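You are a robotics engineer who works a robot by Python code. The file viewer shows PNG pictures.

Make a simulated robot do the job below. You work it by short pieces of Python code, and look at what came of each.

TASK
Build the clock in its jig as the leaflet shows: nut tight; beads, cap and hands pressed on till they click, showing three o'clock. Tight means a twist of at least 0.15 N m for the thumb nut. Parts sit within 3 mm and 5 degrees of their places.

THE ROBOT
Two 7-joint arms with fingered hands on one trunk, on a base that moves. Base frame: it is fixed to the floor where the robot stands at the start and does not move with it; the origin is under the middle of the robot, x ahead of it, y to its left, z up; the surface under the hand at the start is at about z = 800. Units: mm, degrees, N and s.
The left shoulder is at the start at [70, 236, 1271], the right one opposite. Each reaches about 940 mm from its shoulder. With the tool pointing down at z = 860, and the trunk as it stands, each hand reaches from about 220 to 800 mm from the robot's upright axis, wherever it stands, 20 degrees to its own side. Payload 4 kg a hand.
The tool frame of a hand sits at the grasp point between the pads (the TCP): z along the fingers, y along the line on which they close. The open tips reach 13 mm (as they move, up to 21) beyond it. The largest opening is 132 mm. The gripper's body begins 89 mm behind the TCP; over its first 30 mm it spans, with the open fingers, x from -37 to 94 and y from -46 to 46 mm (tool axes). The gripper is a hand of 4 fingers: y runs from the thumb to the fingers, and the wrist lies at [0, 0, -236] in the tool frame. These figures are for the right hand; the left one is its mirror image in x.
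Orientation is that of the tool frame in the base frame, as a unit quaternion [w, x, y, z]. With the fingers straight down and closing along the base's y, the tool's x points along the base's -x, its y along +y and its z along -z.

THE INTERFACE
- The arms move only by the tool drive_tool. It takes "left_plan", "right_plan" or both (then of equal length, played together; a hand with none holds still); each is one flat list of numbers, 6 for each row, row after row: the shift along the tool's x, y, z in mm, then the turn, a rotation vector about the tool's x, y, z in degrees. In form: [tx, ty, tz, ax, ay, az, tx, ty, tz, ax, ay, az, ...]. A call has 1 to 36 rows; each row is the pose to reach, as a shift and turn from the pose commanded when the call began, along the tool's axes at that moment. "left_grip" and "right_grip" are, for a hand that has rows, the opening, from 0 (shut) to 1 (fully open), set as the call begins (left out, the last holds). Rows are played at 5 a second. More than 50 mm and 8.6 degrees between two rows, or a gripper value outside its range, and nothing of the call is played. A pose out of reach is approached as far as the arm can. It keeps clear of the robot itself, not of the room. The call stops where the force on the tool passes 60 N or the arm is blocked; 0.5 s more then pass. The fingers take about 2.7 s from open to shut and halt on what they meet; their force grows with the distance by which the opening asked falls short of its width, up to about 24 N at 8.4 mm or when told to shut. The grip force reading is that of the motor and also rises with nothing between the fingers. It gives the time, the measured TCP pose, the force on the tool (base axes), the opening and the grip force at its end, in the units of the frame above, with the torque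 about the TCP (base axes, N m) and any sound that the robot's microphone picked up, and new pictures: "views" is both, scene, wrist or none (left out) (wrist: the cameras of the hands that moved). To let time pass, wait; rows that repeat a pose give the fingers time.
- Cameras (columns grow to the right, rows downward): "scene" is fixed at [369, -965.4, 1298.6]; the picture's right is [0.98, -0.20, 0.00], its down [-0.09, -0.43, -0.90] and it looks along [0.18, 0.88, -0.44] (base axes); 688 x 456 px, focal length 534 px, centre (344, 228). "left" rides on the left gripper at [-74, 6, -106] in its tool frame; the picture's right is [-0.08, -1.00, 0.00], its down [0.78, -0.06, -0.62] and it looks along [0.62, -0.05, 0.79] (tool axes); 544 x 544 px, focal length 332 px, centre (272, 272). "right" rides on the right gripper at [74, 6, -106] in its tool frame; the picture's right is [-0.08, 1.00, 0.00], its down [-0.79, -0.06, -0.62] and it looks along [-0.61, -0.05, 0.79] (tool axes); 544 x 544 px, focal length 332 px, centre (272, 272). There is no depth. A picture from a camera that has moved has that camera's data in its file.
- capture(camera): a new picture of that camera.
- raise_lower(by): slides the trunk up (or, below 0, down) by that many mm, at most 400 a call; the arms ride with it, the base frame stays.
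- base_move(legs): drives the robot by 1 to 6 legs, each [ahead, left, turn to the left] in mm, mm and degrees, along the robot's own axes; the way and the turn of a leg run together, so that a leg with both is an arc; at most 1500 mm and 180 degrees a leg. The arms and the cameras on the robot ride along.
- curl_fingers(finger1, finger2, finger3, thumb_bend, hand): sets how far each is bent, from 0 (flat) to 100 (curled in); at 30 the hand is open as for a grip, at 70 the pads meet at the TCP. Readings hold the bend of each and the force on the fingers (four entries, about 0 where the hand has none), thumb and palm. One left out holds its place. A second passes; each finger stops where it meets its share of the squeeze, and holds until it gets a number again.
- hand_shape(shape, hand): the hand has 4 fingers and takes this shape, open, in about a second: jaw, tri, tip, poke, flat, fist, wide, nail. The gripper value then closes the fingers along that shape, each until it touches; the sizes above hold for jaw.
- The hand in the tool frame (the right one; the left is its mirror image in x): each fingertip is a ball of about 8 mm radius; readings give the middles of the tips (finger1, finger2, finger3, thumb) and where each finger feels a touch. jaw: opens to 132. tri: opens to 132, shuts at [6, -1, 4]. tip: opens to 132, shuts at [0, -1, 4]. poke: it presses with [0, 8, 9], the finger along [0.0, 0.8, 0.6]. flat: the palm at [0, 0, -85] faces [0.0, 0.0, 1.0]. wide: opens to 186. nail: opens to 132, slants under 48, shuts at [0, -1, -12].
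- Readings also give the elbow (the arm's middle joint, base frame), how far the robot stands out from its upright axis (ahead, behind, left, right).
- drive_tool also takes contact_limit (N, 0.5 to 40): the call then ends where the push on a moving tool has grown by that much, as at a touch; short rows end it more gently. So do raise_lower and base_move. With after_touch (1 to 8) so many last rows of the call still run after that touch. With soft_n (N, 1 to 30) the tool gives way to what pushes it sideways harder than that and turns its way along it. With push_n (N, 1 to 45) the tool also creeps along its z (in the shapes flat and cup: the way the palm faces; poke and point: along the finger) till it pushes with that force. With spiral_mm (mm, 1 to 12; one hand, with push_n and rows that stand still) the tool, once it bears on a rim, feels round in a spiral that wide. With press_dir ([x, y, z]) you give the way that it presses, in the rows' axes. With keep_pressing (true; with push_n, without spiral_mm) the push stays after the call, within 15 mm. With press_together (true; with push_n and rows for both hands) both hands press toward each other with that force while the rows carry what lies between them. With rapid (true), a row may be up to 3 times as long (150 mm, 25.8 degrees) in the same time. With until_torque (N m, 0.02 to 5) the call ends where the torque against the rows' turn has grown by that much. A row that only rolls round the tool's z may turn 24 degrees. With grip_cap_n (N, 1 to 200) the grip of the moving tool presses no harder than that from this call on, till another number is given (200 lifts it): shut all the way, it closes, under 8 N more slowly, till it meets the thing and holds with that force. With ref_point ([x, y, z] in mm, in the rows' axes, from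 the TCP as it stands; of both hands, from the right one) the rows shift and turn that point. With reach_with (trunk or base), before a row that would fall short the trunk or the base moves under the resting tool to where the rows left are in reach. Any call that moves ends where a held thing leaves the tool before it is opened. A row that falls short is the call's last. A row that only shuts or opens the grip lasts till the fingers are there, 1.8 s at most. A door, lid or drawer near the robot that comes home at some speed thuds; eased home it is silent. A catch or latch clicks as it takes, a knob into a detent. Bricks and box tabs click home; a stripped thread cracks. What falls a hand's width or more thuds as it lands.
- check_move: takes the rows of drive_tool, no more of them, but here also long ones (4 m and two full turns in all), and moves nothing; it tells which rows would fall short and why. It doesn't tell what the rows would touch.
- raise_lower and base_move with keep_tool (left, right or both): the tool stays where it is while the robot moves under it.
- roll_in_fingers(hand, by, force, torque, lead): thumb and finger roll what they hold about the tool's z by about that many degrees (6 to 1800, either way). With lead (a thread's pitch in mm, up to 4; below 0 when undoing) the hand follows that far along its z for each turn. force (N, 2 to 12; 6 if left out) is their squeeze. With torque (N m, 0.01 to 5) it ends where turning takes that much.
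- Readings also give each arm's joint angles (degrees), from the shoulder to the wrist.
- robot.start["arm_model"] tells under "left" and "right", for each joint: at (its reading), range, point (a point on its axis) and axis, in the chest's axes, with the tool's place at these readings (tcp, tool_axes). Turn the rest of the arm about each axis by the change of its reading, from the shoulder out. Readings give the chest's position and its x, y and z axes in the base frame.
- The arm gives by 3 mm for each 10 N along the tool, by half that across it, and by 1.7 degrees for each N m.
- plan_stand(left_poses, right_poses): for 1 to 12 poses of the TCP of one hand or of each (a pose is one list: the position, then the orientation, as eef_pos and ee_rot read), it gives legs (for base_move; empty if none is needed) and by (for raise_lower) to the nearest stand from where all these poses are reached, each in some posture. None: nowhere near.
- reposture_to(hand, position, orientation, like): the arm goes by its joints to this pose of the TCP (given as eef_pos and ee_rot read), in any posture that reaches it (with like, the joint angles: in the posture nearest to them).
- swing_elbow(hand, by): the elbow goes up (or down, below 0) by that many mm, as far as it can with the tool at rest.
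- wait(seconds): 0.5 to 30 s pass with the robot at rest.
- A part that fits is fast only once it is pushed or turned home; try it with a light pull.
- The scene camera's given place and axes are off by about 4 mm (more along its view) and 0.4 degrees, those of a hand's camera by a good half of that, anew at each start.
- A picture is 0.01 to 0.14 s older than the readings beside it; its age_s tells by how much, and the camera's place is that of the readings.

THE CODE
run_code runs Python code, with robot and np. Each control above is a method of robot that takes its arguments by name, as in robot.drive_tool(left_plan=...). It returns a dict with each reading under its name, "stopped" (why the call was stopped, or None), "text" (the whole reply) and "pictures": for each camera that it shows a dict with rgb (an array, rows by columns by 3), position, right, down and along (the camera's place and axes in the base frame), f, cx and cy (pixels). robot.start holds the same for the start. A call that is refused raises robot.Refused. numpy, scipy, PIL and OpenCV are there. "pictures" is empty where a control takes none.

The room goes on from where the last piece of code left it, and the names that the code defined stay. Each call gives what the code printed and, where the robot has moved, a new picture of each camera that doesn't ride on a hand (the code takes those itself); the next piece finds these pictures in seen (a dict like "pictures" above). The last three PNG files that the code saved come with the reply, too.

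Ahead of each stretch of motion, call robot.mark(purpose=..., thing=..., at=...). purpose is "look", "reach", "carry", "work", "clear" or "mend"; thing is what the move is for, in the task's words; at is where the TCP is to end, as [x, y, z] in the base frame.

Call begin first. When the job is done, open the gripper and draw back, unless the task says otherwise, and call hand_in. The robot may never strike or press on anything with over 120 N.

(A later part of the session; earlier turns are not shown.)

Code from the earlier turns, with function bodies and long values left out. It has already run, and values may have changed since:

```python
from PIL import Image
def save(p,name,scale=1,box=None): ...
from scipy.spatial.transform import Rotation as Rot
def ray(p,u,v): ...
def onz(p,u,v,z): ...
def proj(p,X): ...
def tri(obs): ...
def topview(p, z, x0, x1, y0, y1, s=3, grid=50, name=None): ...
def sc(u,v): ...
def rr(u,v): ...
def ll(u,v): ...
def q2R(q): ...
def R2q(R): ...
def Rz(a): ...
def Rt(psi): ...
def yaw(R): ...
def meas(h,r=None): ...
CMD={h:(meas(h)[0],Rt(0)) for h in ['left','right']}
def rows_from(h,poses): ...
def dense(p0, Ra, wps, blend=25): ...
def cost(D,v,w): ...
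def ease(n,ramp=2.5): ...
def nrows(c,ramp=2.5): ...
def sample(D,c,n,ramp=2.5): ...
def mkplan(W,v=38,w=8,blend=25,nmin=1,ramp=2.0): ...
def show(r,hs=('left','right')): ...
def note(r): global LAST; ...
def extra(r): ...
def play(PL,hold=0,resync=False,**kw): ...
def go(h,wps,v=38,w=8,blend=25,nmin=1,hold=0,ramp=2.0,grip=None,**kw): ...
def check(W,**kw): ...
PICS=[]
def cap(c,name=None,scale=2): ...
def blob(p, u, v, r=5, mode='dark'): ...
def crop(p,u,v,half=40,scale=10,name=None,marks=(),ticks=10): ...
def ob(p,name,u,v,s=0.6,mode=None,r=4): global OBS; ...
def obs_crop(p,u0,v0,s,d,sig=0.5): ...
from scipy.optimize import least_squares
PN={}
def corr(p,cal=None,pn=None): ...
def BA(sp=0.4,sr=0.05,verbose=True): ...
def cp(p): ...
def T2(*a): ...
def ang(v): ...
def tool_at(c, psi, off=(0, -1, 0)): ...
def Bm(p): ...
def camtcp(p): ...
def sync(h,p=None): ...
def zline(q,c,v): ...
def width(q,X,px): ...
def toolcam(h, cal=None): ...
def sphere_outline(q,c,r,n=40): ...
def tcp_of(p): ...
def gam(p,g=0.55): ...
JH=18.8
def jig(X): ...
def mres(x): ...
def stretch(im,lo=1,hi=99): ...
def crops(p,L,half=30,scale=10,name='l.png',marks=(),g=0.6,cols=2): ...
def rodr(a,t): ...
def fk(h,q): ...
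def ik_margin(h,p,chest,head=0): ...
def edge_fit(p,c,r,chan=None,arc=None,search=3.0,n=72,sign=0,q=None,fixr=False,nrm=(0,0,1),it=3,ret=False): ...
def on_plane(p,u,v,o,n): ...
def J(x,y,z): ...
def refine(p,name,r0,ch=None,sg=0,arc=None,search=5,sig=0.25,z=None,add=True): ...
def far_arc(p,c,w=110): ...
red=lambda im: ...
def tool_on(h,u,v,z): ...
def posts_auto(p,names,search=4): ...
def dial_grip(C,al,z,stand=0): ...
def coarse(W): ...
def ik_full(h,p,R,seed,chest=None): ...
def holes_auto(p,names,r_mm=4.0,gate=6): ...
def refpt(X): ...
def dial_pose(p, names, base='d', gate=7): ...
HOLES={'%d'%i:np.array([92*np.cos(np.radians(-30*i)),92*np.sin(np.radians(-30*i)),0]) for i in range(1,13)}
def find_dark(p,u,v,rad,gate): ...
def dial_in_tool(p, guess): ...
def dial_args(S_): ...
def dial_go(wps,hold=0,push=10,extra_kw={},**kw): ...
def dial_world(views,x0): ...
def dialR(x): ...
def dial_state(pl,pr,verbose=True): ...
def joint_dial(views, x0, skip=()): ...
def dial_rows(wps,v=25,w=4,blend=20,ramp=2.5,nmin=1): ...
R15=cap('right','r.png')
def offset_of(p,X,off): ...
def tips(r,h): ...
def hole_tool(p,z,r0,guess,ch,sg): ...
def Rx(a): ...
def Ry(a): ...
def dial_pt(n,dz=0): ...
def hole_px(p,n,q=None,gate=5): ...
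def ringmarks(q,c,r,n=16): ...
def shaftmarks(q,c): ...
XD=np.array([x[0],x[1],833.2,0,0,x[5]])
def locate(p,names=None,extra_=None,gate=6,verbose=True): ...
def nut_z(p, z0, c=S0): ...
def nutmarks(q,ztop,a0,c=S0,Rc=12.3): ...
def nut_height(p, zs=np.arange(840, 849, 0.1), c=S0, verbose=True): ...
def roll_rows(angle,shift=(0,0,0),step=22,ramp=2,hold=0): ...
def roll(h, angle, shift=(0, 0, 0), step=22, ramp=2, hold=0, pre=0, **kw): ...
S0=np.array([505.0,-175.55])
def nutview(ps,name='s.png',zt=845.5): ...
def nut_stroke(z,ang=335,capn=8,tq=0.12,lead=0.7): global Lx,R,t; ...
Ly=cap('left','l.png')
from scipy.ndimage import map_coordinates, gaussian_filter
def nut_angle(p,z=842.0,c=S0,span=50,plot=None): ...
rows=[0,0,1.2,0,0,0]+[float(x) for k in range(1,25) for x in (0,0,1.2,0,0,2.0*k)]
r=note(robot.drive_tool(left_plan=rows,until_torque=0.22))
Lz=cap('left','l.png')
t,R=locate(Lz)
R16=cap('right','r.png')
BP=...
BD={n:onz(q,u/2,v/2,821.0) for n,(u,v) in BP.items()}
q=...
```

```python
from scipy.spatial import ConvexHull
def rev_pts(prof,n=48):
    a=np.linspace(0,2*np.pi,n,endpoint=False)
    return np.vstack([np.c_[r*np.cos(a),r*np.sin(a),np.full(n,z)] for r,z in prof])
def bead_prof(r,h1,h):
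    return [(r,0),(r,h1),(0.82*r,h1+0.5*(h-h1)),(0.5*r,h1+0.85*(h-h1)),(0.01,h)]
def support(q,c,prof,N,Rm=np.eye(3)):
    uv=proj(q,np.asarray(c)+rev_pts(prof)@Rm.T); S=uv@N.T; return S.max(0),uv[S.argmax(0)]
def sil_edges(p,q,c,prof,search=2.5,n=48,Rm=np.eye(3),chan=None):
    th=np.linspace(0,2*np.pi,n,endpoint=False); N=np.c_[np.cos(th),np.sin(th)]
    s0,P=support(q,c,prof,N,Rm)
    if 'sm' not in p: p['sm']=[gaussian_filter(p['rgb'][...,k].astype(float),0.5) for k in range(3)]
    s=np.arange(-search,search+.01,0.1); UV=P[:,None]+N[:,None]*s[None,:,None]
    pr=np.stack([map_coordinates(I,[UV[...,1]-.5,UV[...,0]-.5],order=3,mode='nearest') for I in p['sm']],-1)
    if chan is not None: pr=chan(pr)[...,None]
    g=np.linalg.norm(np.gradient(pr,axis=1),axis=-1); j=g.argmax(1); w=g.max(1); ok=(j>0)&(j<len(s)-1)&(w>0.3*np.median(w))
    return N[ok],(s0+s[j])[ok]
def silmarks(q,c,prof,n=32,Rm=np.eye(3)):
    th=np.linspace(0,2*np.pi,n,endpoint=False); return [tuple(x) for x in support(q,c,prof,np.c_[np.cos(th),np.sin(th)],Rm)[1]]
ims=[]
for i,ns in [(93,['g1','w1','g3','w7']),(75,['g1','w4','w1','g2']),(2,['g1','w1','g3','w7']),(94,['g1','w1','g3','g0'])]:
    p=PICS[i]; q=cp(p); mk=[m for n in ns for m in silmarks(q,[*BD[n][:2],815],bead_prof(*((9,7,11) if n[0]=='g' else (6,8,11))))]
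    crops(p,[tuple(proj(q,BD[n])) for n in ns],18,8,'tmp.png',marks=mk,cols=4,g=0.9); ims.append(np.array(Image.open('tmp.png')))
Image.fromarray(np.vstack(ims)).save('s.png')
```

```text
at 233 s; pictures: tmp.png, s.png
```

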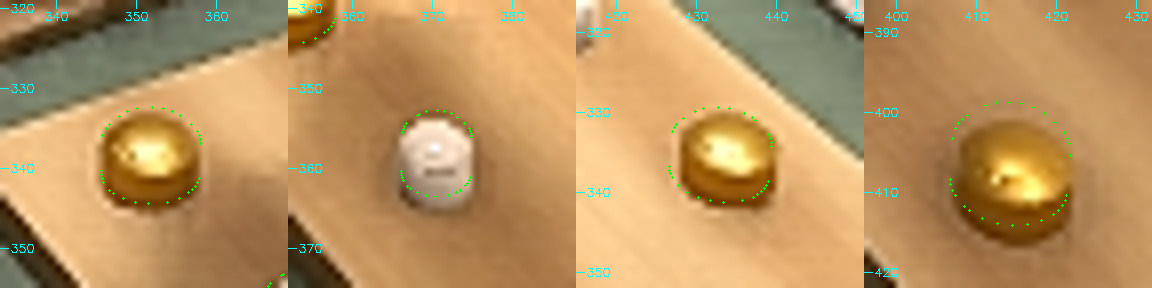

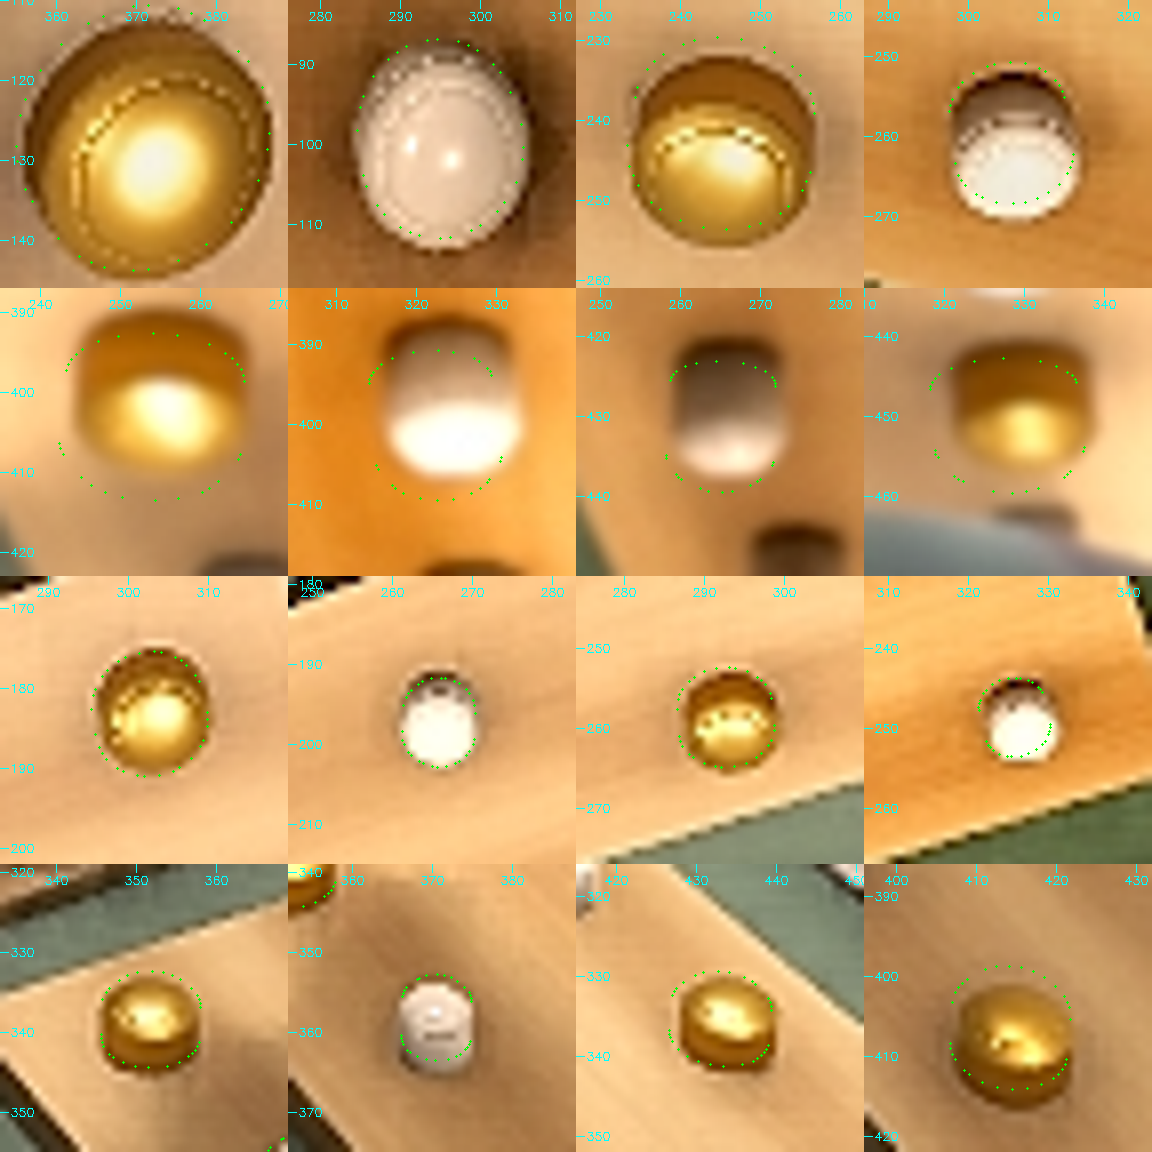

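```python
names=list(BD); 
vis={93:names,75:['g1','w4','w1','g2','w3','w0'],2:names,94:names}
x=np.r_[813.,8.7,7,10.5,6,8,11,np.ravel([BD[n][:2]+[1.0,0.3] for n in names]),np.zeros(6*len(vis))]
def unpack(x):
    return x[0],{'g':bead_prof(*x[1:4]),'w':bead_prof(*x[4:7])},dict(zip(names,x[7:31].reshape(-1,2))),dict(zip(vis,x[31:].reshape(-1,6)))
for it,sr_ in enumerate([3.0,2.0,1.5]):
    z0,pf,C,pn=unpack(x); E=[]
    for i in vis:
        q=corr(PICS[i],None,PN.get(i,np.zeros(6))+pn[i])
        for n in vis[i]: E.append((i,n,*sil_edges(PICS[i],q,[*C[n],z0],pf[n[0]],search=sr_,n=32)))
    def f(x):
        z0,pf,C,pn=unpack(x); Q={i:corr(PICS[i],None,PN.get(i,np.zeros(6))+pn[i]) for i in vis}
        out=[(support(Q[i],[*C[n],z0],pf[n[0]],N)[0]-s)/0.5 for i,n,N,s in E]
        for i in vis: out.append(pn[i]/np.array([.7]*3+[.08]*3)*(0.5 if i==94 else 1)*4)
        return np.concatenate(out)
    so=least_squares(f,x,loss='soft_l1',f_scale=1.0,diff_step=None,max_nfev=15); x=so.x
    print(x[:7].round(2),np.median(np.abs(so.fun))*0.5,{i:v.round(2) for i,v in unpack(x)[3].items()})
ZB,BPROF,BC,pn=unpack(x)
for n in names: print(n,BC[n].round(1),jig(np.r_[BC[n],0]).round(1)[:2])
ims=[]
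for i,ns in [(93,['g1','w1','g3','w7']),(75,['g1','w4','w1','g2']),(2,['g1','w1','g3','w7']),(94,['g1','w1','g3','g0'])]:
    p=PICS[i]; q=corr(p,None,PN.get(i,np.zeros(6))+pn[i]); mk=[m for n in ns for m in silmarks(q,[*BC[n],ZB],BPROF[n[0]])]
    crops(p,[tuple(proj(q,[*BC[n],ZB+5])) for n in ns],18,8,'tmp.png',marks=mk,cols=4,g=0.9); ims.append(np.array(Image.open('tmp.png')))
Image.fromarray(np.vstack(ims)).save('s.png'); import os; os.remove('tmp.png')
```

```text
[812.37   8.73   8.     9.1    5.99   9.06  11.75] 0.18544817742529318 {93: array([-0.18, -0.18, -0.32,  0.  , -0.01, -0.  ]), 75: array([-0.24,  0.01,  0.08,  0.01, -0.01,  0.01]), 2: array([ 0.28, -0.04, -0.02,  0.  ,  0.01,  0.  ]), 94: array([ 0.02, -0.18,  0.12,  0.04, -0.01, -0.12])}
[8.123e+02 8.860e+00 7.990e+00 1.900e-01 6.150e+00 8.780e+00 1.182e+01] 0.14363569174423674 {93: array([-0.3 , -0.06, -0.19,  0.01, -0.01, -0.01]), 75: array([-0.08, -0.1 ,  0.03,  0.02, -0.  ,  0.01]), 2: array([ 0.23,  0.05,  0.06, -0.  ,  0.01,  0.  ]), 94: array([ 0.05, -0.18,  0.07,  0.03,  0.  , -0.12])}
[812.4    8.88   7.97  -3.4    6.2    8.67  11.71] 0.13344750859432253 {93: array([-0.27, -0.08, -0.12,  0.  , -0.01, -0.01]), 75: array([-0.1 , -0.08,  0.03,  0.01, -0.  ,  0.02]), 2: array([ 0.23,  0.06,  0.04, -0.  ,  0.02,  0.  ]), 94: array([ 0.06, -0.2 ,  0.06,  0.03,  0.  , -0.12])}
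g0 [ 560.9 -499.8] [ -50.7 -326. ]
g1 [ 514.6 -351. ] [ -46.7 -170.2]
g2 [ 598.  -433.9] [   5.6 -275.6]
g3 [ 635.1 -367.8] [  62. -225.]
w0 [ 545.6 -450.2] [ -49.2 -274.1]
w1 [ 530.2 -400.6] [ -47.9 -222.2]
w2 [ 613.3 -483.5] [   4.1 -327.4]
w3 [ 582.5 -384.3] [   6.9 -223.7]
w4 [ 566.9 -334.6] [   8.2 -171.6]
w5 [ 665.9 -467.3] [  59.1 -329. ]
w6 [ 650.4 -417.6] [  60.5 -277. ]
w7 [ 619.5 -318.3] [  63.2 -173.1]
at 233 s; pictures: s.png
```

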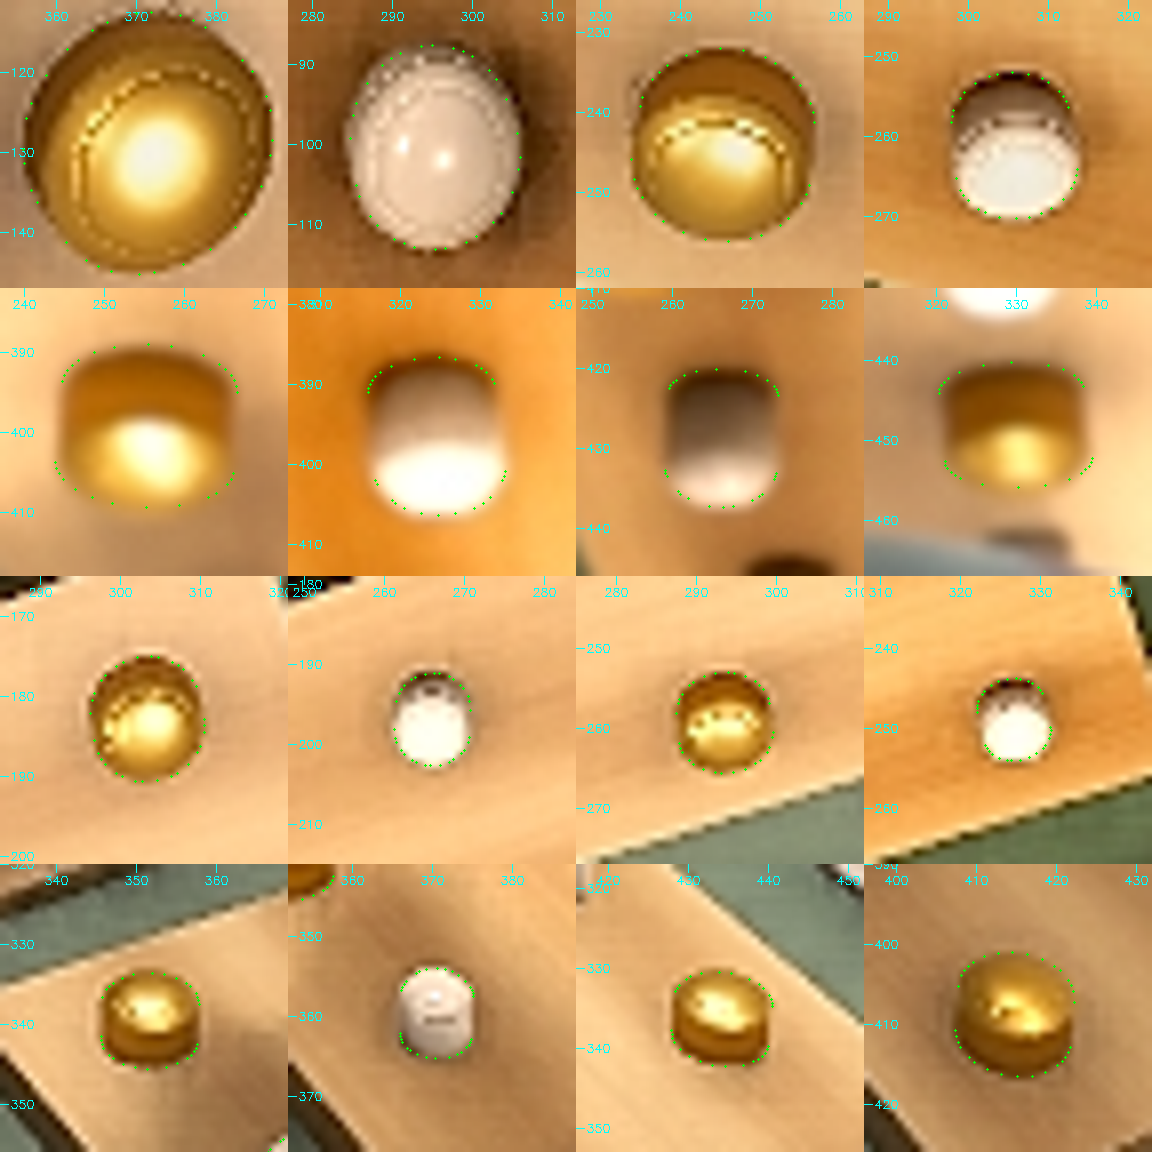

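```python
BPROF={'g':bead_prof(8.8,7.8,10.3),'w':bead_prof(6.15,8.7,11.7)}; ZB=812.35
print(XD, {k:v.round(1) for k,v in HOLES.items()})
# dial pose from the last pictures
est=[]
for i in (87,88,89,90,91,92):
    p=PICS[i]; q1=cp(p); q0=corr(p,None,np.zeros(6))
    Rm=Bm(q0)@Bm(q1).T; c=q0['position']+Rm@(XD[:3]-q1['position'])
    est.append(np.r_[c,Rot.from_matrix(Rm).as_rotvec(degrees=True)]); print(i,est[-1].round(2))
print(np.mean(est,0).round(2))
for nm,(u,v) in {'tip DIP':(311,468),'tip IP':(770,503),'tip PIP':(172,597),'tip MCP':(965,628),'nail DIP':(335,489),'nail IP':(800,515)}.items():
    o,d=ray(toolcam('left'),u/2,v/2); X=o+d*((-11-o[0])/d[0]); print(nm,X.round(1))
```

```text
[ 504.98844423 -175.56860121  833.2           0.            0.
   19.86550278] {'1': array([ 79.7, -46. ,   0. ]), '2': array([ 46. , -79.7,   0. ]), '3': array([  0., -92.,   0.]), '4': array([-46. , -79.7,   0. ]), '5': array([-79.7, -46. ,   0. ]), '6': array([-92.,  -0.,   0.]), '7': array([-79.7,  46. ,   0. ]), '8': array([-46. ,  79.7,   0. ]), '9': array([-0., 92.,  0.]), '10': array([46. , 79.7,  0. ]), '11': array([79.7, 46. ,  0. ]), '12': array([92.,  0.,  0.]), 'c': array([0., 0., 0.]), 'r': array([62.,  0.,  0.])}
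87 [ 5.0366e+02 -1.7497e+02  8.3273e+02  8.0000e-02  2.0000e-02 -9.0000e-01]
88 [ 5.0432e+02 -1.7525e+02  8.3319e+02 -1.3000e-01  4.0000e-02 -1.0300e+00]
89 [ 5.0439e+02 -1.7418e+02  8.3406e+02  1.0000e-02 -3.0000e-02 -1.2300e+00]
90 [ 5.0389e+02 -1.7333e+02  8.3299e+02  1.4000e-01  5.0000e-02 -5.7000e-01]
91 [ 5.0520e+02 -1.7454e+02  8.3216e+02 -1.2000e-01 -1.0000e-02 -1.0700e+00]
92 [ 5.0420e+02 -1.7479e+02  8.3211e+02 -1.9000e-01 -1.0000e-02 -1.2100e+00]
[ 5.0428e+02 -1.7451e+02  8.3287e+02 -4.0000e-02  1.0000e-02 -1.0000e+00]
tip DIP [-11.   40.5 -14.8]
tip IP [-11.  -35.2 -16.5]
tip PIP [-11.   49.2 -46.2]
tip MCP [-11.  -54.7 -43.8]
nail DIP [-11.   35.3 -20.3]
nail IP [-11.  -39.4 -19.5]
at 233 s; pictures: none, as the robot has not moved
```

```python
XD=np.array([504.3,-174.6,833.1,0,0,18.85]); S0=XD[:2].copy()
save(PICS[2],'r.png',2); save(PICS[94],'s.png',2)
```

```text
at 233 s; pictures: r.png, s.png
```

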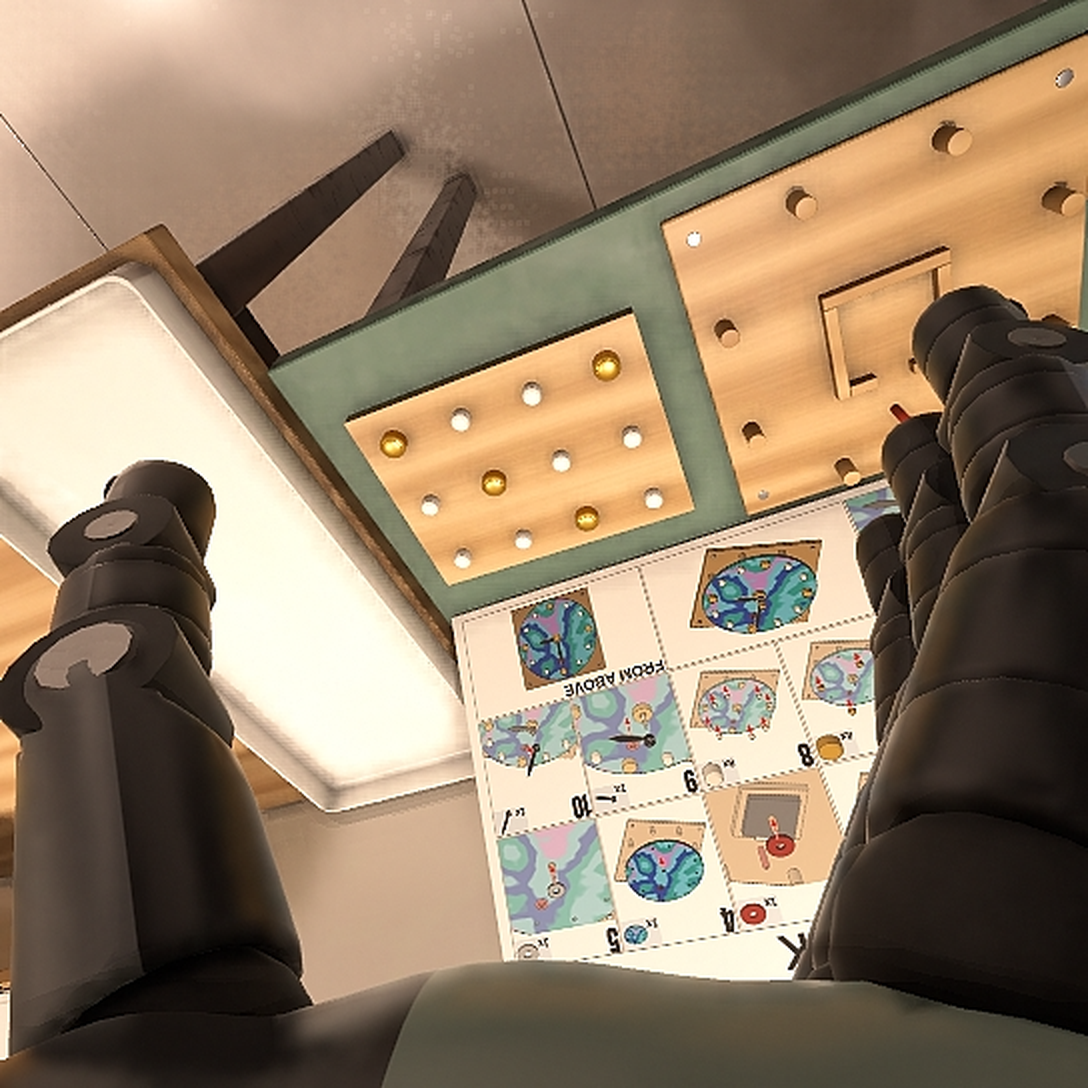

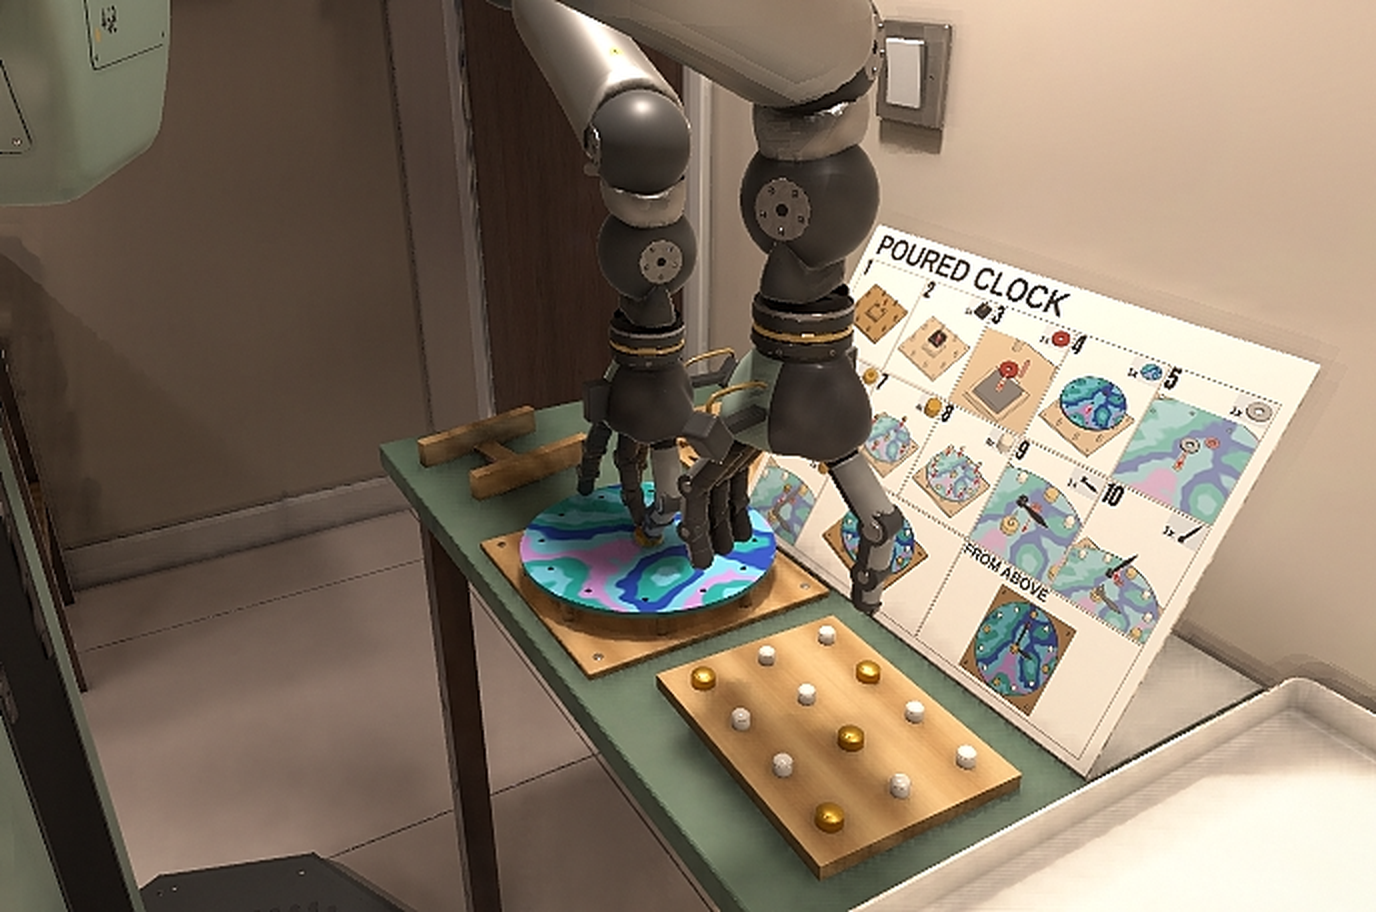

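```python
X,e=tri([(cp(PICS[2]),327/2,812/2),(cp(PICS[94]),1297/2,680/2)]); print(X,e)
# rim line: planes through the image lines
def plane(q,a,b):
    o,d1=ray(q,*a); _,d2=ray(q,*b); n=np.cross(d1,d2); return o,n/np.linalg.norm(n)
o1,n1=plane(cp(PICS[2]),(155/2,268/2),(455/2,665/2)); o2,n2=plane(cp(PICS[94]),(850/2,910/2),(1280/2,684/2))
for x_ in (480,560,640,720,800):
    yz=np.linalg.solve([n1[1:],n2[1:]],[n1@o1-n1[0]*x_,n2@o2-n2[0]*x_]); print(x_,yz.round(1),jig(np.r_[x_,yz]).round(1))
o3,n3=plane(cp(PICS[2]),(163/2,227/2),(452/2,618/2))
for z in (830,850,870):
    print(z,[jig(onz(cp(PICS[2]),u/2,v/2,z)).round(0) for u,v in [(163,227),(452,618)]],[jig(onz(cp(R16),u/2,v/2,z)).round(0) for u,v in [(40,0),(103,510)]])
```

```text
[ 791.2 -578.3  948.5] [5.8, 5.8]
480 [-596.2  821.2] [-158.4 -391.2  821.2]
560 [-568.9  821.2] [ -73.9 -391.1  821.2]
640 [-541.6  821.2] [  10.6 -391.   821.2]
720 [-514.3  821.2] [  95.2 -391.   821.2]
800 [-486.9  821.2] [ 179.7 -390.9  821.2]
830 [array([-223., -366.,  830.]), array([ 103., -361.,  830.])] [array([ -52., -367.,  830.]), array([ 107., -366.,  830.])]
850 [array([-223., -355.,  850.]), array([  87., -350.,  850.])] [array([ -55., -356.,  850.]), array([  89., -355.,  850.])]
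870 [array([-223., -343.,  870.]), array([  70., -338.,  870.])] [array([ -58., -344.,  870.]), array([  71., -344.,  870.])]
at 233 s; pictures: none, as the robot has not moved
```

```python
OFFB=(0,-0.8,4.5)
def RB(psi): return Rt(psi)@Rx(-2.5)
def bead_tcp(xy,zs,psi,up=0): return tool_at([xy[0],xy[1],zs+10.3+up],RB(psi),OFFB)
CMD['left']=(t,meas('left')[1]); CMD['right']=(tcp_of(R16)[0],Rt(40))
robot.mark(purpose='clear',thing='thumb nut',at=[560.,140.,960.])
W={'left':[(np.r_[t[:2],905],None),(np.array([560,140,960.]),130)]}
PL=mkplan(W,v=36,w=8,blend=30); PL['left']=[CMD['left']]+PL['left']
r=play(PL,left_grip=36/132,grip_cap_n=200)
P12=JH+30
robot.mark(purpose='reach',thing='gold bead',at=list(map(float,bead_tcp(BC['g0'],ZB,P12))))
r=note(robot.hand_shape(shape='tip',hand='right'))
r=go('right',[(bead_tcp(BC['g0'],ZB,P12,60),RB(P12)),(bead_tcp(BC['g0'],ZB,P12,18),RB(P12))],v=20,blend=30,grip=27/132); tips(r,'right')
R17=cap('right','r.png')
```

```text
t 237.6 stopped: None {}
  left pos [559.3 140.5 960.6] dcmd [-0.7  0.5  0.6] yaw 129.8 z [-0.003 -0.001 -1.   ] F [-0.5, 0.3, 0.1] M [0.0, -0.01, 0.0] w 37.0 g 0.0
   ["left joints allow a turn about the tool's z of: [190.0, -170.0]"]
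t 241.6 stopped: None {}
  right pos [ 560.5 -496.7  846.2] dcmd [0.  2.7 1. ] yaw 48.9 z [-0.033  0.024 -0.999] F [0.1, -0.1, -0.7] M [0.02, 0.0, -0.01] w 27.4 g 0.0
   ["right joints allow a turn about the tool's z of: [200.0, -160.0]"]
  tips [[23.0, 102.9, -11.4], [0.8, 22.1, 5.2], [-22.8, 101.7, -11.3], [0.4, -23.3, 2.4]] forces [0.0, 0.0, 0.0, 0.1, 0.0, 0.1] touch None mean None
pic 95 right
at 242 s; pictures: scene, r.png
```

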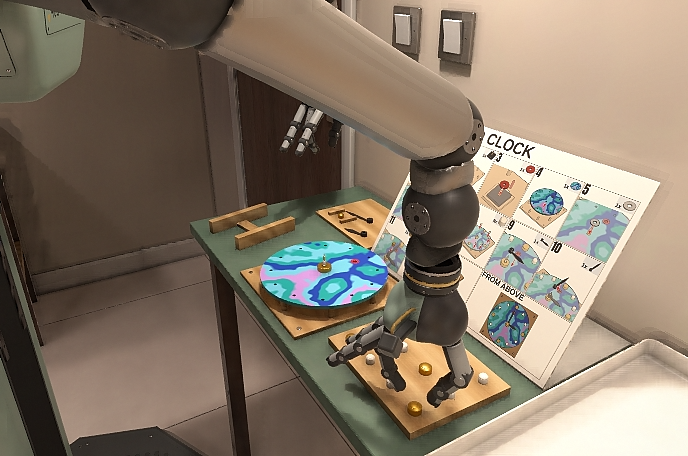

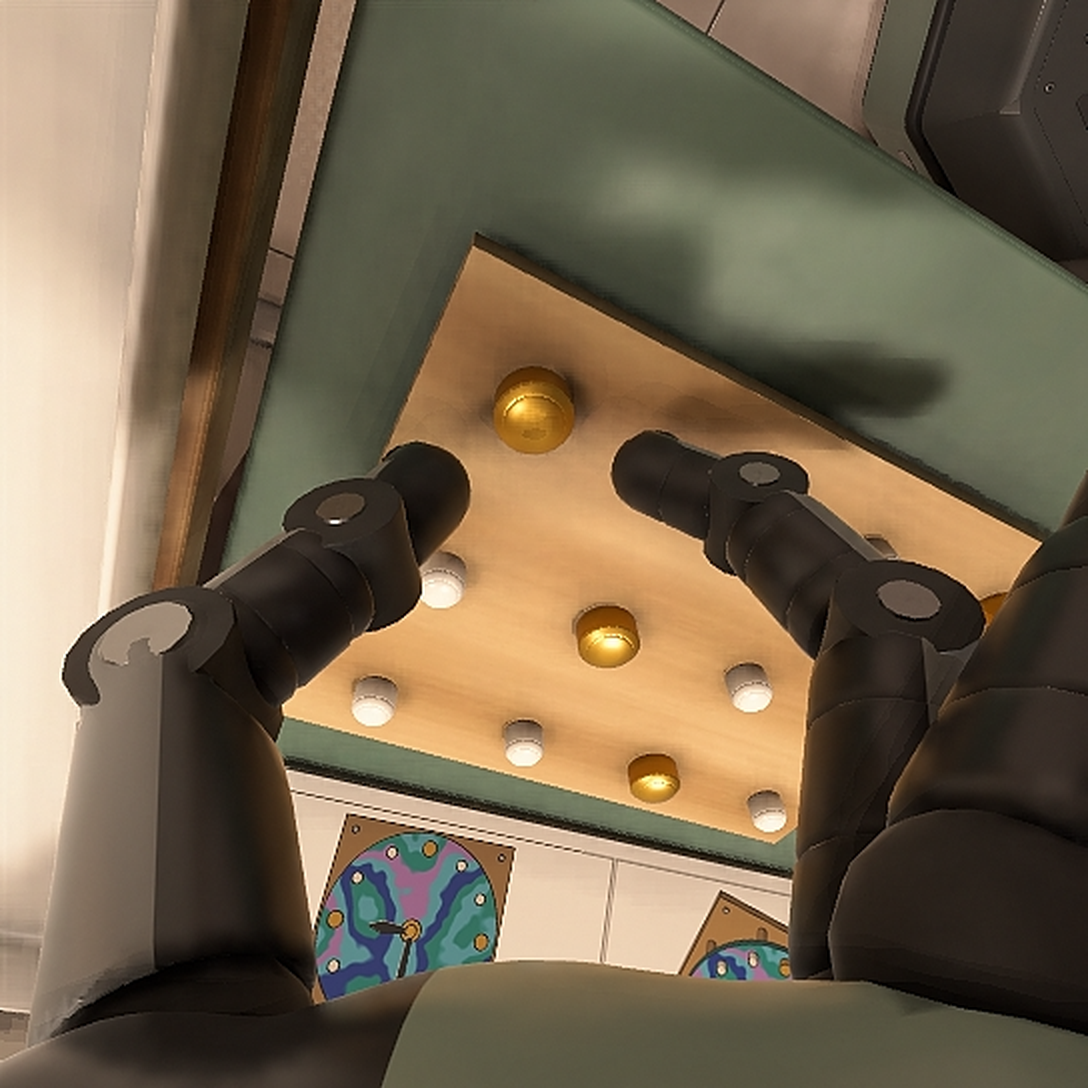

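```python
import cv2
def mkmask(polys):
    m=np.zeros((544,544),np.uint8)
    for P in polys: cv2.fillPoly(m,[(np.array(P)/2).astype(np.int32)],1)
    return cv2.dilate(m,np.ones((7,7),np.uint8))
thumbP=[(0,1088),(30,1030),(70,700),(55,650),(120,590),(200,575),(280,520),(315,475),(385,440),(440,436),(505,470),(505,530),(460,600),(330,700),(310,740),(350,1010),(350,1088)]
fingP=[(575,470),(610,430),(680,426),(810,450),(880,555),(985,575),(1040,500),(1088,440),(1088,1088),(770,1088),(770,700),(680,570),(575,520)]
sunkP=[(900,600),(890,520),(930,400),(920,290),(1000,270),(1088,300),(1088,700)]
bodyP=[(0,990),(350,985),(450,950),(850,970),(1088,1000),(1088,1088),(0,1088)]
MASK={False:mkmask([thumbP,fingP,bodyP]),True:mkmask([thumbP,fingP,bodyP,sunkP,[(490,420),(600,420),(600,540),(490,540)]])}
INTRAY=set(BC); PLACED={}
def sil_edges2(p,q,c,prof,mask,search,n=32):
    N,s=sil_edges(p,q,c,prof,search,n); P=support(q,c,prof,N)[1]; I=np.clip(P,0,543).astype(int)
    ok=(mask[I[:,1],I[:,0]]==0)&(P>4).all(1)&(P<540).all(1)
    return N[ok],s[ok]
def locate2(p,holding=False,tray=True,dial=True,verbose=True,skip=()):
    PN[p['id']]=np.zeros(6); mask=MASK[holding] if p['cam']=='right' else MASK[holding][:,::-1]
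    B=[(n,np.r_[BC[n],ZB],BPROF[n[0]]) for n in INTRAY if tray and n not in skip]+[(n,dial_pt(n),BPROF[k]) for n,k in PLACED.items() if dial and n not in skip]
    for rnd,(sr_,gate) in enumerate([(4.0,6),(2.0,2),(1.3,2)]):
        q=cp(p); E=[];Hh=[]
        for n,c,pf in B:
            dep=(c-q['position'])@q['along']; u,v=proj(q,c+[0,0,5])
            if not(60<dep<290 and 5<u<539 and 5<v<480): continue
            N,s=sil_edges2(p,q,c,pf,mask,sr_*min(1,160/dep)+0.3)
            if len(s)>=14: E.append((n,c,pf,N,s))
        for n in (range(1,13) if dial else []):
            if n in PLACED or n in skip: continue
            P_=dial_pt(n); u,v=proj(q,P_); dep=(P_-q['position'])@q['along']
            if not(7<u<537 and 7<v<470 and 40<dep<290) or mask[max(0,int(v)-5):int(v)+6,max(0,int(u)-5):int(u)+6].any(): continue
            try: uv,rr_=hole_px(p,n,q,gate)
            except Exception: continue
            if rr_ is None: continue
            g=p['rgb'].max(2).astype(float); ring=np.clip(np.array(ringmarks(q,onz(q,*uv,P_[2]),4.0)),0,543).astype(int)
            if g[int(uv[1]),int(uv[0])]>0.8*np.percentile(g[ring[:,1],ring[:,0]],20): continue
            Hh.append((n,P_,uv))
        if not E and not Hh: print('locate: nothing'); return tcp_of(p)
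        def f(x,parts=False):
            qq=corr(p,None,x); a=[(support(qq,c,pf,N)[0]-s)/0.9 for n,c,pf,N,s in E]; b=[(proj(qq,P_)-uv)/0.2 for n,P_,uv in Hh]
            return (a,b) if parts else np.concatenate(a+b+[x/np.array([.8,.8,.7,.08,.08,.1])])
        so=least_squares(f,PN[p['id']],loss='soft_l1',f_scale=0.7); PN[p['id']]=so.x
    a,b=f(so.x,True)
    if verbose: print('locate',p['id'],so.x.round(2),{str(e[0]):round(float(np.median(np.abs(r_))*0.9),2) for e,r_ in zip(E,a)},{h[0]:round(float(np.linalg.norm(r_)*0.2),1) for h,r_ in zip(Hh,b)})
    p['nland']=len(E)+len(Hh)
    return tcp_of(p)
def fit_bead(p,c,pf,mask=None,q=None,Rm=np.eye(3),freez=False,s0=3.0):
    q=q or cp(p); c=np.array(c,float); mask=MASK[False] if mask is None else mask
    for sr_ in (s0,1.8,1.3):
        N,s=sil_edges(p,q,c,pf,sr_,64,Rm); P=support(q,c,pf,N,Rm)[1]; I=np.clip(P,0,543).astype(int); ok=mask[I[:,1],I[:,0]]==0; N,s=N[ok],s[ok]
        so=least_squares(lambda x:support(q,c+Rm@np.r_[x[:2],x[2]*freez],pf,N,Rm)[0]-s,np.zeros(3),loss='soft_l1',f_scale=0.3); c=c+Rm@np.r_[so.x[:2],so.x[2]*freez]
    return c,round(float(np.median(np.abs(so.fun))),2),len(s)
t,R=locate2(R17,dial=False); print(t, bead_tcp(BC['g0'],ZB,P12,18)-t)
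print(fit_bead(R17,[*BC['g0'],ZB],BPROF['g']),BC['g0'])
q=cp(R17); ns=['g0','g2','w3','w6']
crops(R17,[tuple(proj(q,[*BC[n],ZB+5])) for n in ns],28,10,'s.png',marks=[m for n in ns for m in silmarks(q,[*BC[n],ZB],BPROF[n[0]])],g=0.9)
```

```text
locate 95 [-0.09  0.62  0.42  0.   -0.06 -0.09] {'g3': 0.15, 'w5': 0.27, 'w6': 0.16, 'w3': 0.26, 'g2': 0.24, 'w7': 0.09, 'g0': 0.29} {}
[ 561.72103977 -498.01447286  846.9837899 ] [-1.24780133 -1.35232147 -1.80317739]
(array([ 560.93166734, -499.86142726,  812.35      ]), 0.22, 62) [ 560.92690801 -499.76395202]
at 242 s; pictures: s.png
```

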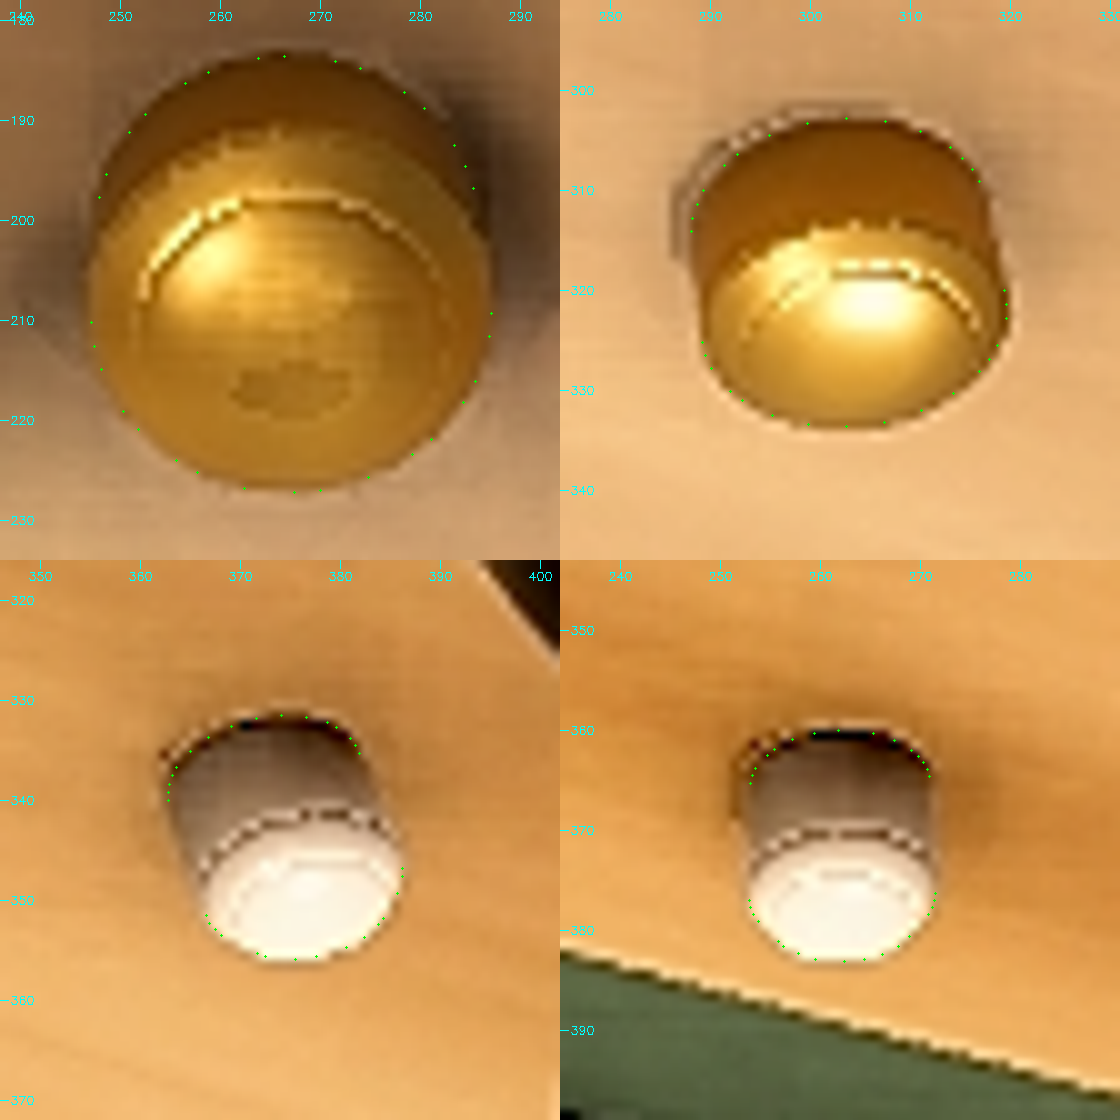

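```python
CMD['right']=(t,RB(P12))
r=go('right',[(bead_tcp(BC['g0'],ZB,P12,10),None),(bead_tcp(BC['g0'],ZB,P12,-2.5),None)],v=4,blend=4,contact_limit=3); tips(r,'right')
R18=cap('right'); t,R=locate2(R18,dial=False); print(t, bead_tcp(BC['g0'],ZB,P12,0)-t, 'bead in tool',R.T@(np.r_[BC['g0'],ZB]-t))
save(R18,'r.png',2)
```

```text
t 243.8 stopped: stopped in row 8 (right hand): the force on the tool changed by as much as was asked; the commanded pose now lies on the row's line, as far along as the tool got {}
  right pos [ 559.8 -499.2  826.9] dcmd [0. 0. 0.] yaw 48.9 z [-0.032  0.023 -0.999] F [0.1, -0.7, 0.0] M [0.0, 0.01, 0.0] w 27.2 g 0.0
   ["right joints allow a turn about the tool's z of: [200.0, -160.0]", "stopped in row 8 (right hand): the force on the tool changed by as much as was asked; the commanded pose now lies on the row's line, as far along as the tool got"]
  tips [[23.0, 102.9, -11.4], [0.8, 22.1, 5.2], [-22.8, 101.7, -11.3], [0.4, -23.3, 2.4]] forces [0.0, 0.1, 0.0, 0.0, 0.5, 0.0] touch [None, None, None, [-3.9, -25.0, 13.8]] mean None
pic 96 right
locate 96 [ 0.01  1.11  0.58  0.02 -0.07 -0.01] {'w2': 0.13, 'g3': 0.22, 'w5': 0.24, 'w6': 0.23, 'w3': 0.29, 'g2': 0.17, 'g0': 0.31} {}
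[ 561.08292624 -499.30020042  826.80980753] [-0.6096878  -0.06659392  0.37080498] bead in tool [ 0.39795812 -0.75976055 14.44263945]
at 244 s; pictures: scene, r.png
```

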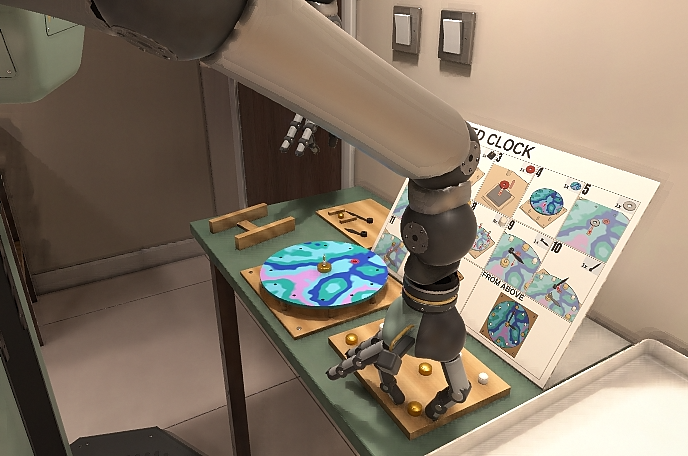

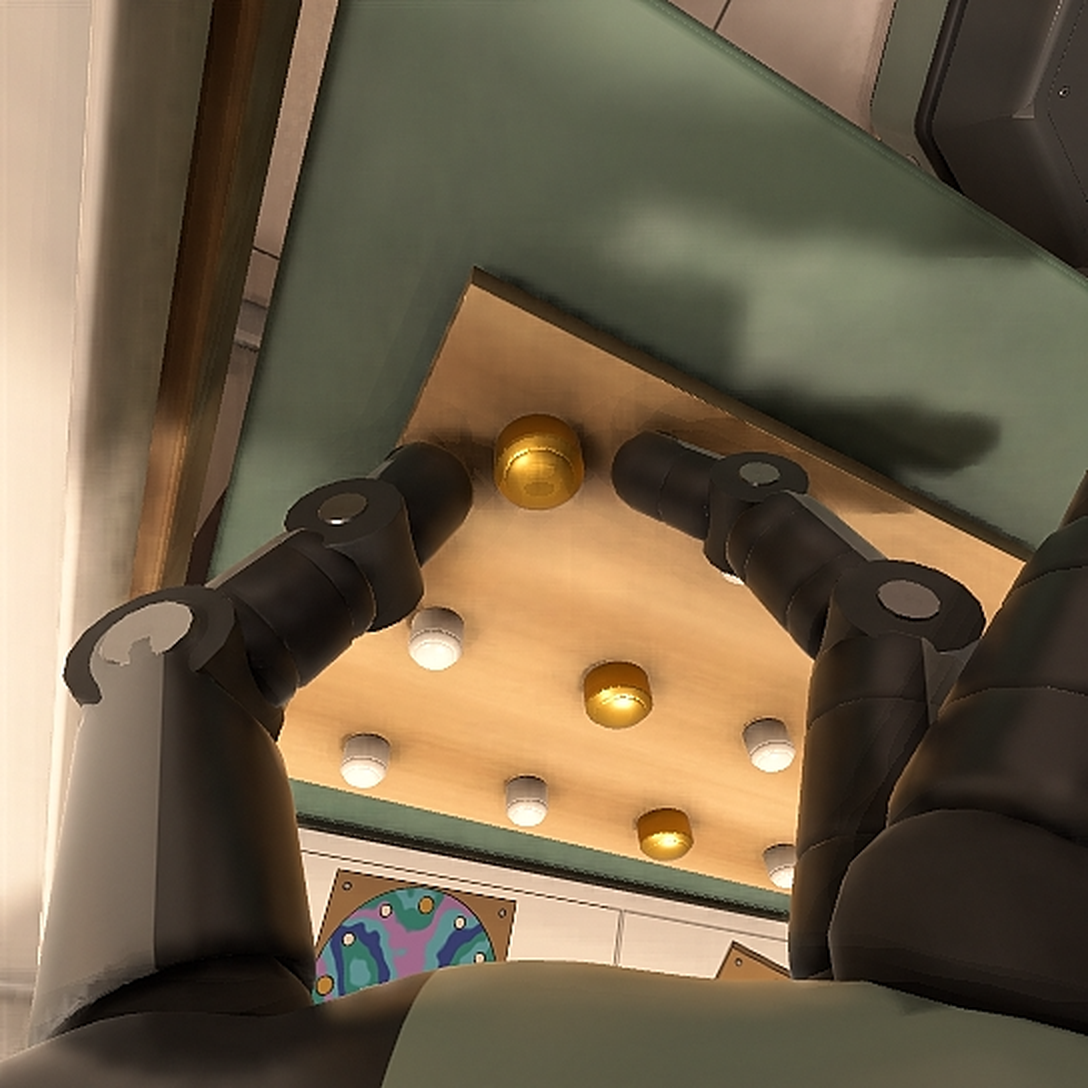

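```python
CMD['right']=(t,RB(P12))
r=go('right',[(t+[0,0,-0.8],None)],v=2,ramp=0.1,hold=3,grip=0.0,grip_cap_n=5); tips(r,'right')
R19=cap('right'); t,R=locate2(R19,dial=False,holding=True,skip=['g0']); print(t,'bead in tool',R.T@(np.r_[BC['g0'],ZB]-t))
b0=R.T@(np.r_[BC['g0'],ZB]-t); Rb0=R.T.copy()
if 11<r['right_grip_width']<20:
    robot.mark(purpose='carry',thing='gold bead',at=list(map(float,bead_tcp(dial_pt(12),XD[2],P12))))
    CMD['right']=(t,RB(P12))
    r=go('right',[(t+[0,0,16],None)],v=6,ramp=1); tips(r,'right')
    R20=cap('right','r.png')
def handview(ps,b,Rb,kind,name='s.png',half=36,scale=8):
    qt=toolcam('right'); ims=[]
    for p in ps:
        crops(p,[tuple(proj(qt,b-[0,0,5]))],half,scale,'/tmp/t.png',marks=silmarks(qt,b,BPROF[kind],48,Rb),cols=1,g=0.8); ims.append(np.array(Image.open('/tmp/t.png')))
    while len(ims)%2: ims.append(ims[0]*0)
    Image.fromarray(np.vstack([np.hstack(ims[i:i+2]) for i in range(0,len(ims),2)])).save(name)
handview(PICS[-3:],b0,Rb0,'g')
```

```text
t 245.6 stopped: None {}
  right pos [ 559.6 -499.6  827.5] dcmd [-1.5 -0.3  1.5] yaw 48.9 z [-0.031  0.025 -0.999] F [0.2, -0.5, 2.3] M [-0.04, -0.02, -0.02] w 13.9 g 5.0
   ["right joints allow a turn about the tool's z of: [200.0, -160.0]"]
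  tips [[22.6, 86.5, 0.5], [0.3, 13.7, 4.6], [-23.5, 91.0, -3.1], [0.0, -18.2, 3.7]] forces [0.1, 4.0, 0.0, 0.0, 5.9, 0.0] touch [None, [0.7, 6.9, 7.3], None, [-0.3, -13.7, 9.2]] mean [0.44, -0.57, 2.38]
pic 97 right
locate 97 [ 0.16 -0.42  1.07  0.03 -0.02 -0.07] {'w2': 0.19, 'g3': 0.2, 'w5': 0.25, 'w6': 0.17, 'w3': 0.26, 'g2': 0.18} {}
[ 560.29325997 -499.33163822  826.81525778] bead in tool [-0.15997165 -1.30129452 14.42612662]
t 246.6 stopped: None {}
  right pos [ 558.5 -499.9  843.1] dcmd [-1.8 -0.6  0.3] yaw 48.9 z [-0.031  0.025 -0.999] F [0.5, -0.1, 0.0] M [0.01, -0.03, 0.02] w 13.8 g 5.2
   ["right joints allow a turn about the tool's z of: [200.0, -160.0]"]
  tips [[22.6, 86.5, 0.5], [0.3, 13.7, 4.6], [-23.5, 91.0, -3.1], [-0.1, -17.1, 3.0]] forces [0.0, 4.0, 0.0, 0.1, 3.9, 0.0] touch [None, [-0.3, 6.9, 7.0], None, [0.1, -10.4, 6.8]] mean None
pic 98 right
at 247 s; pictures: scene, r.png, t.png, s.png
```

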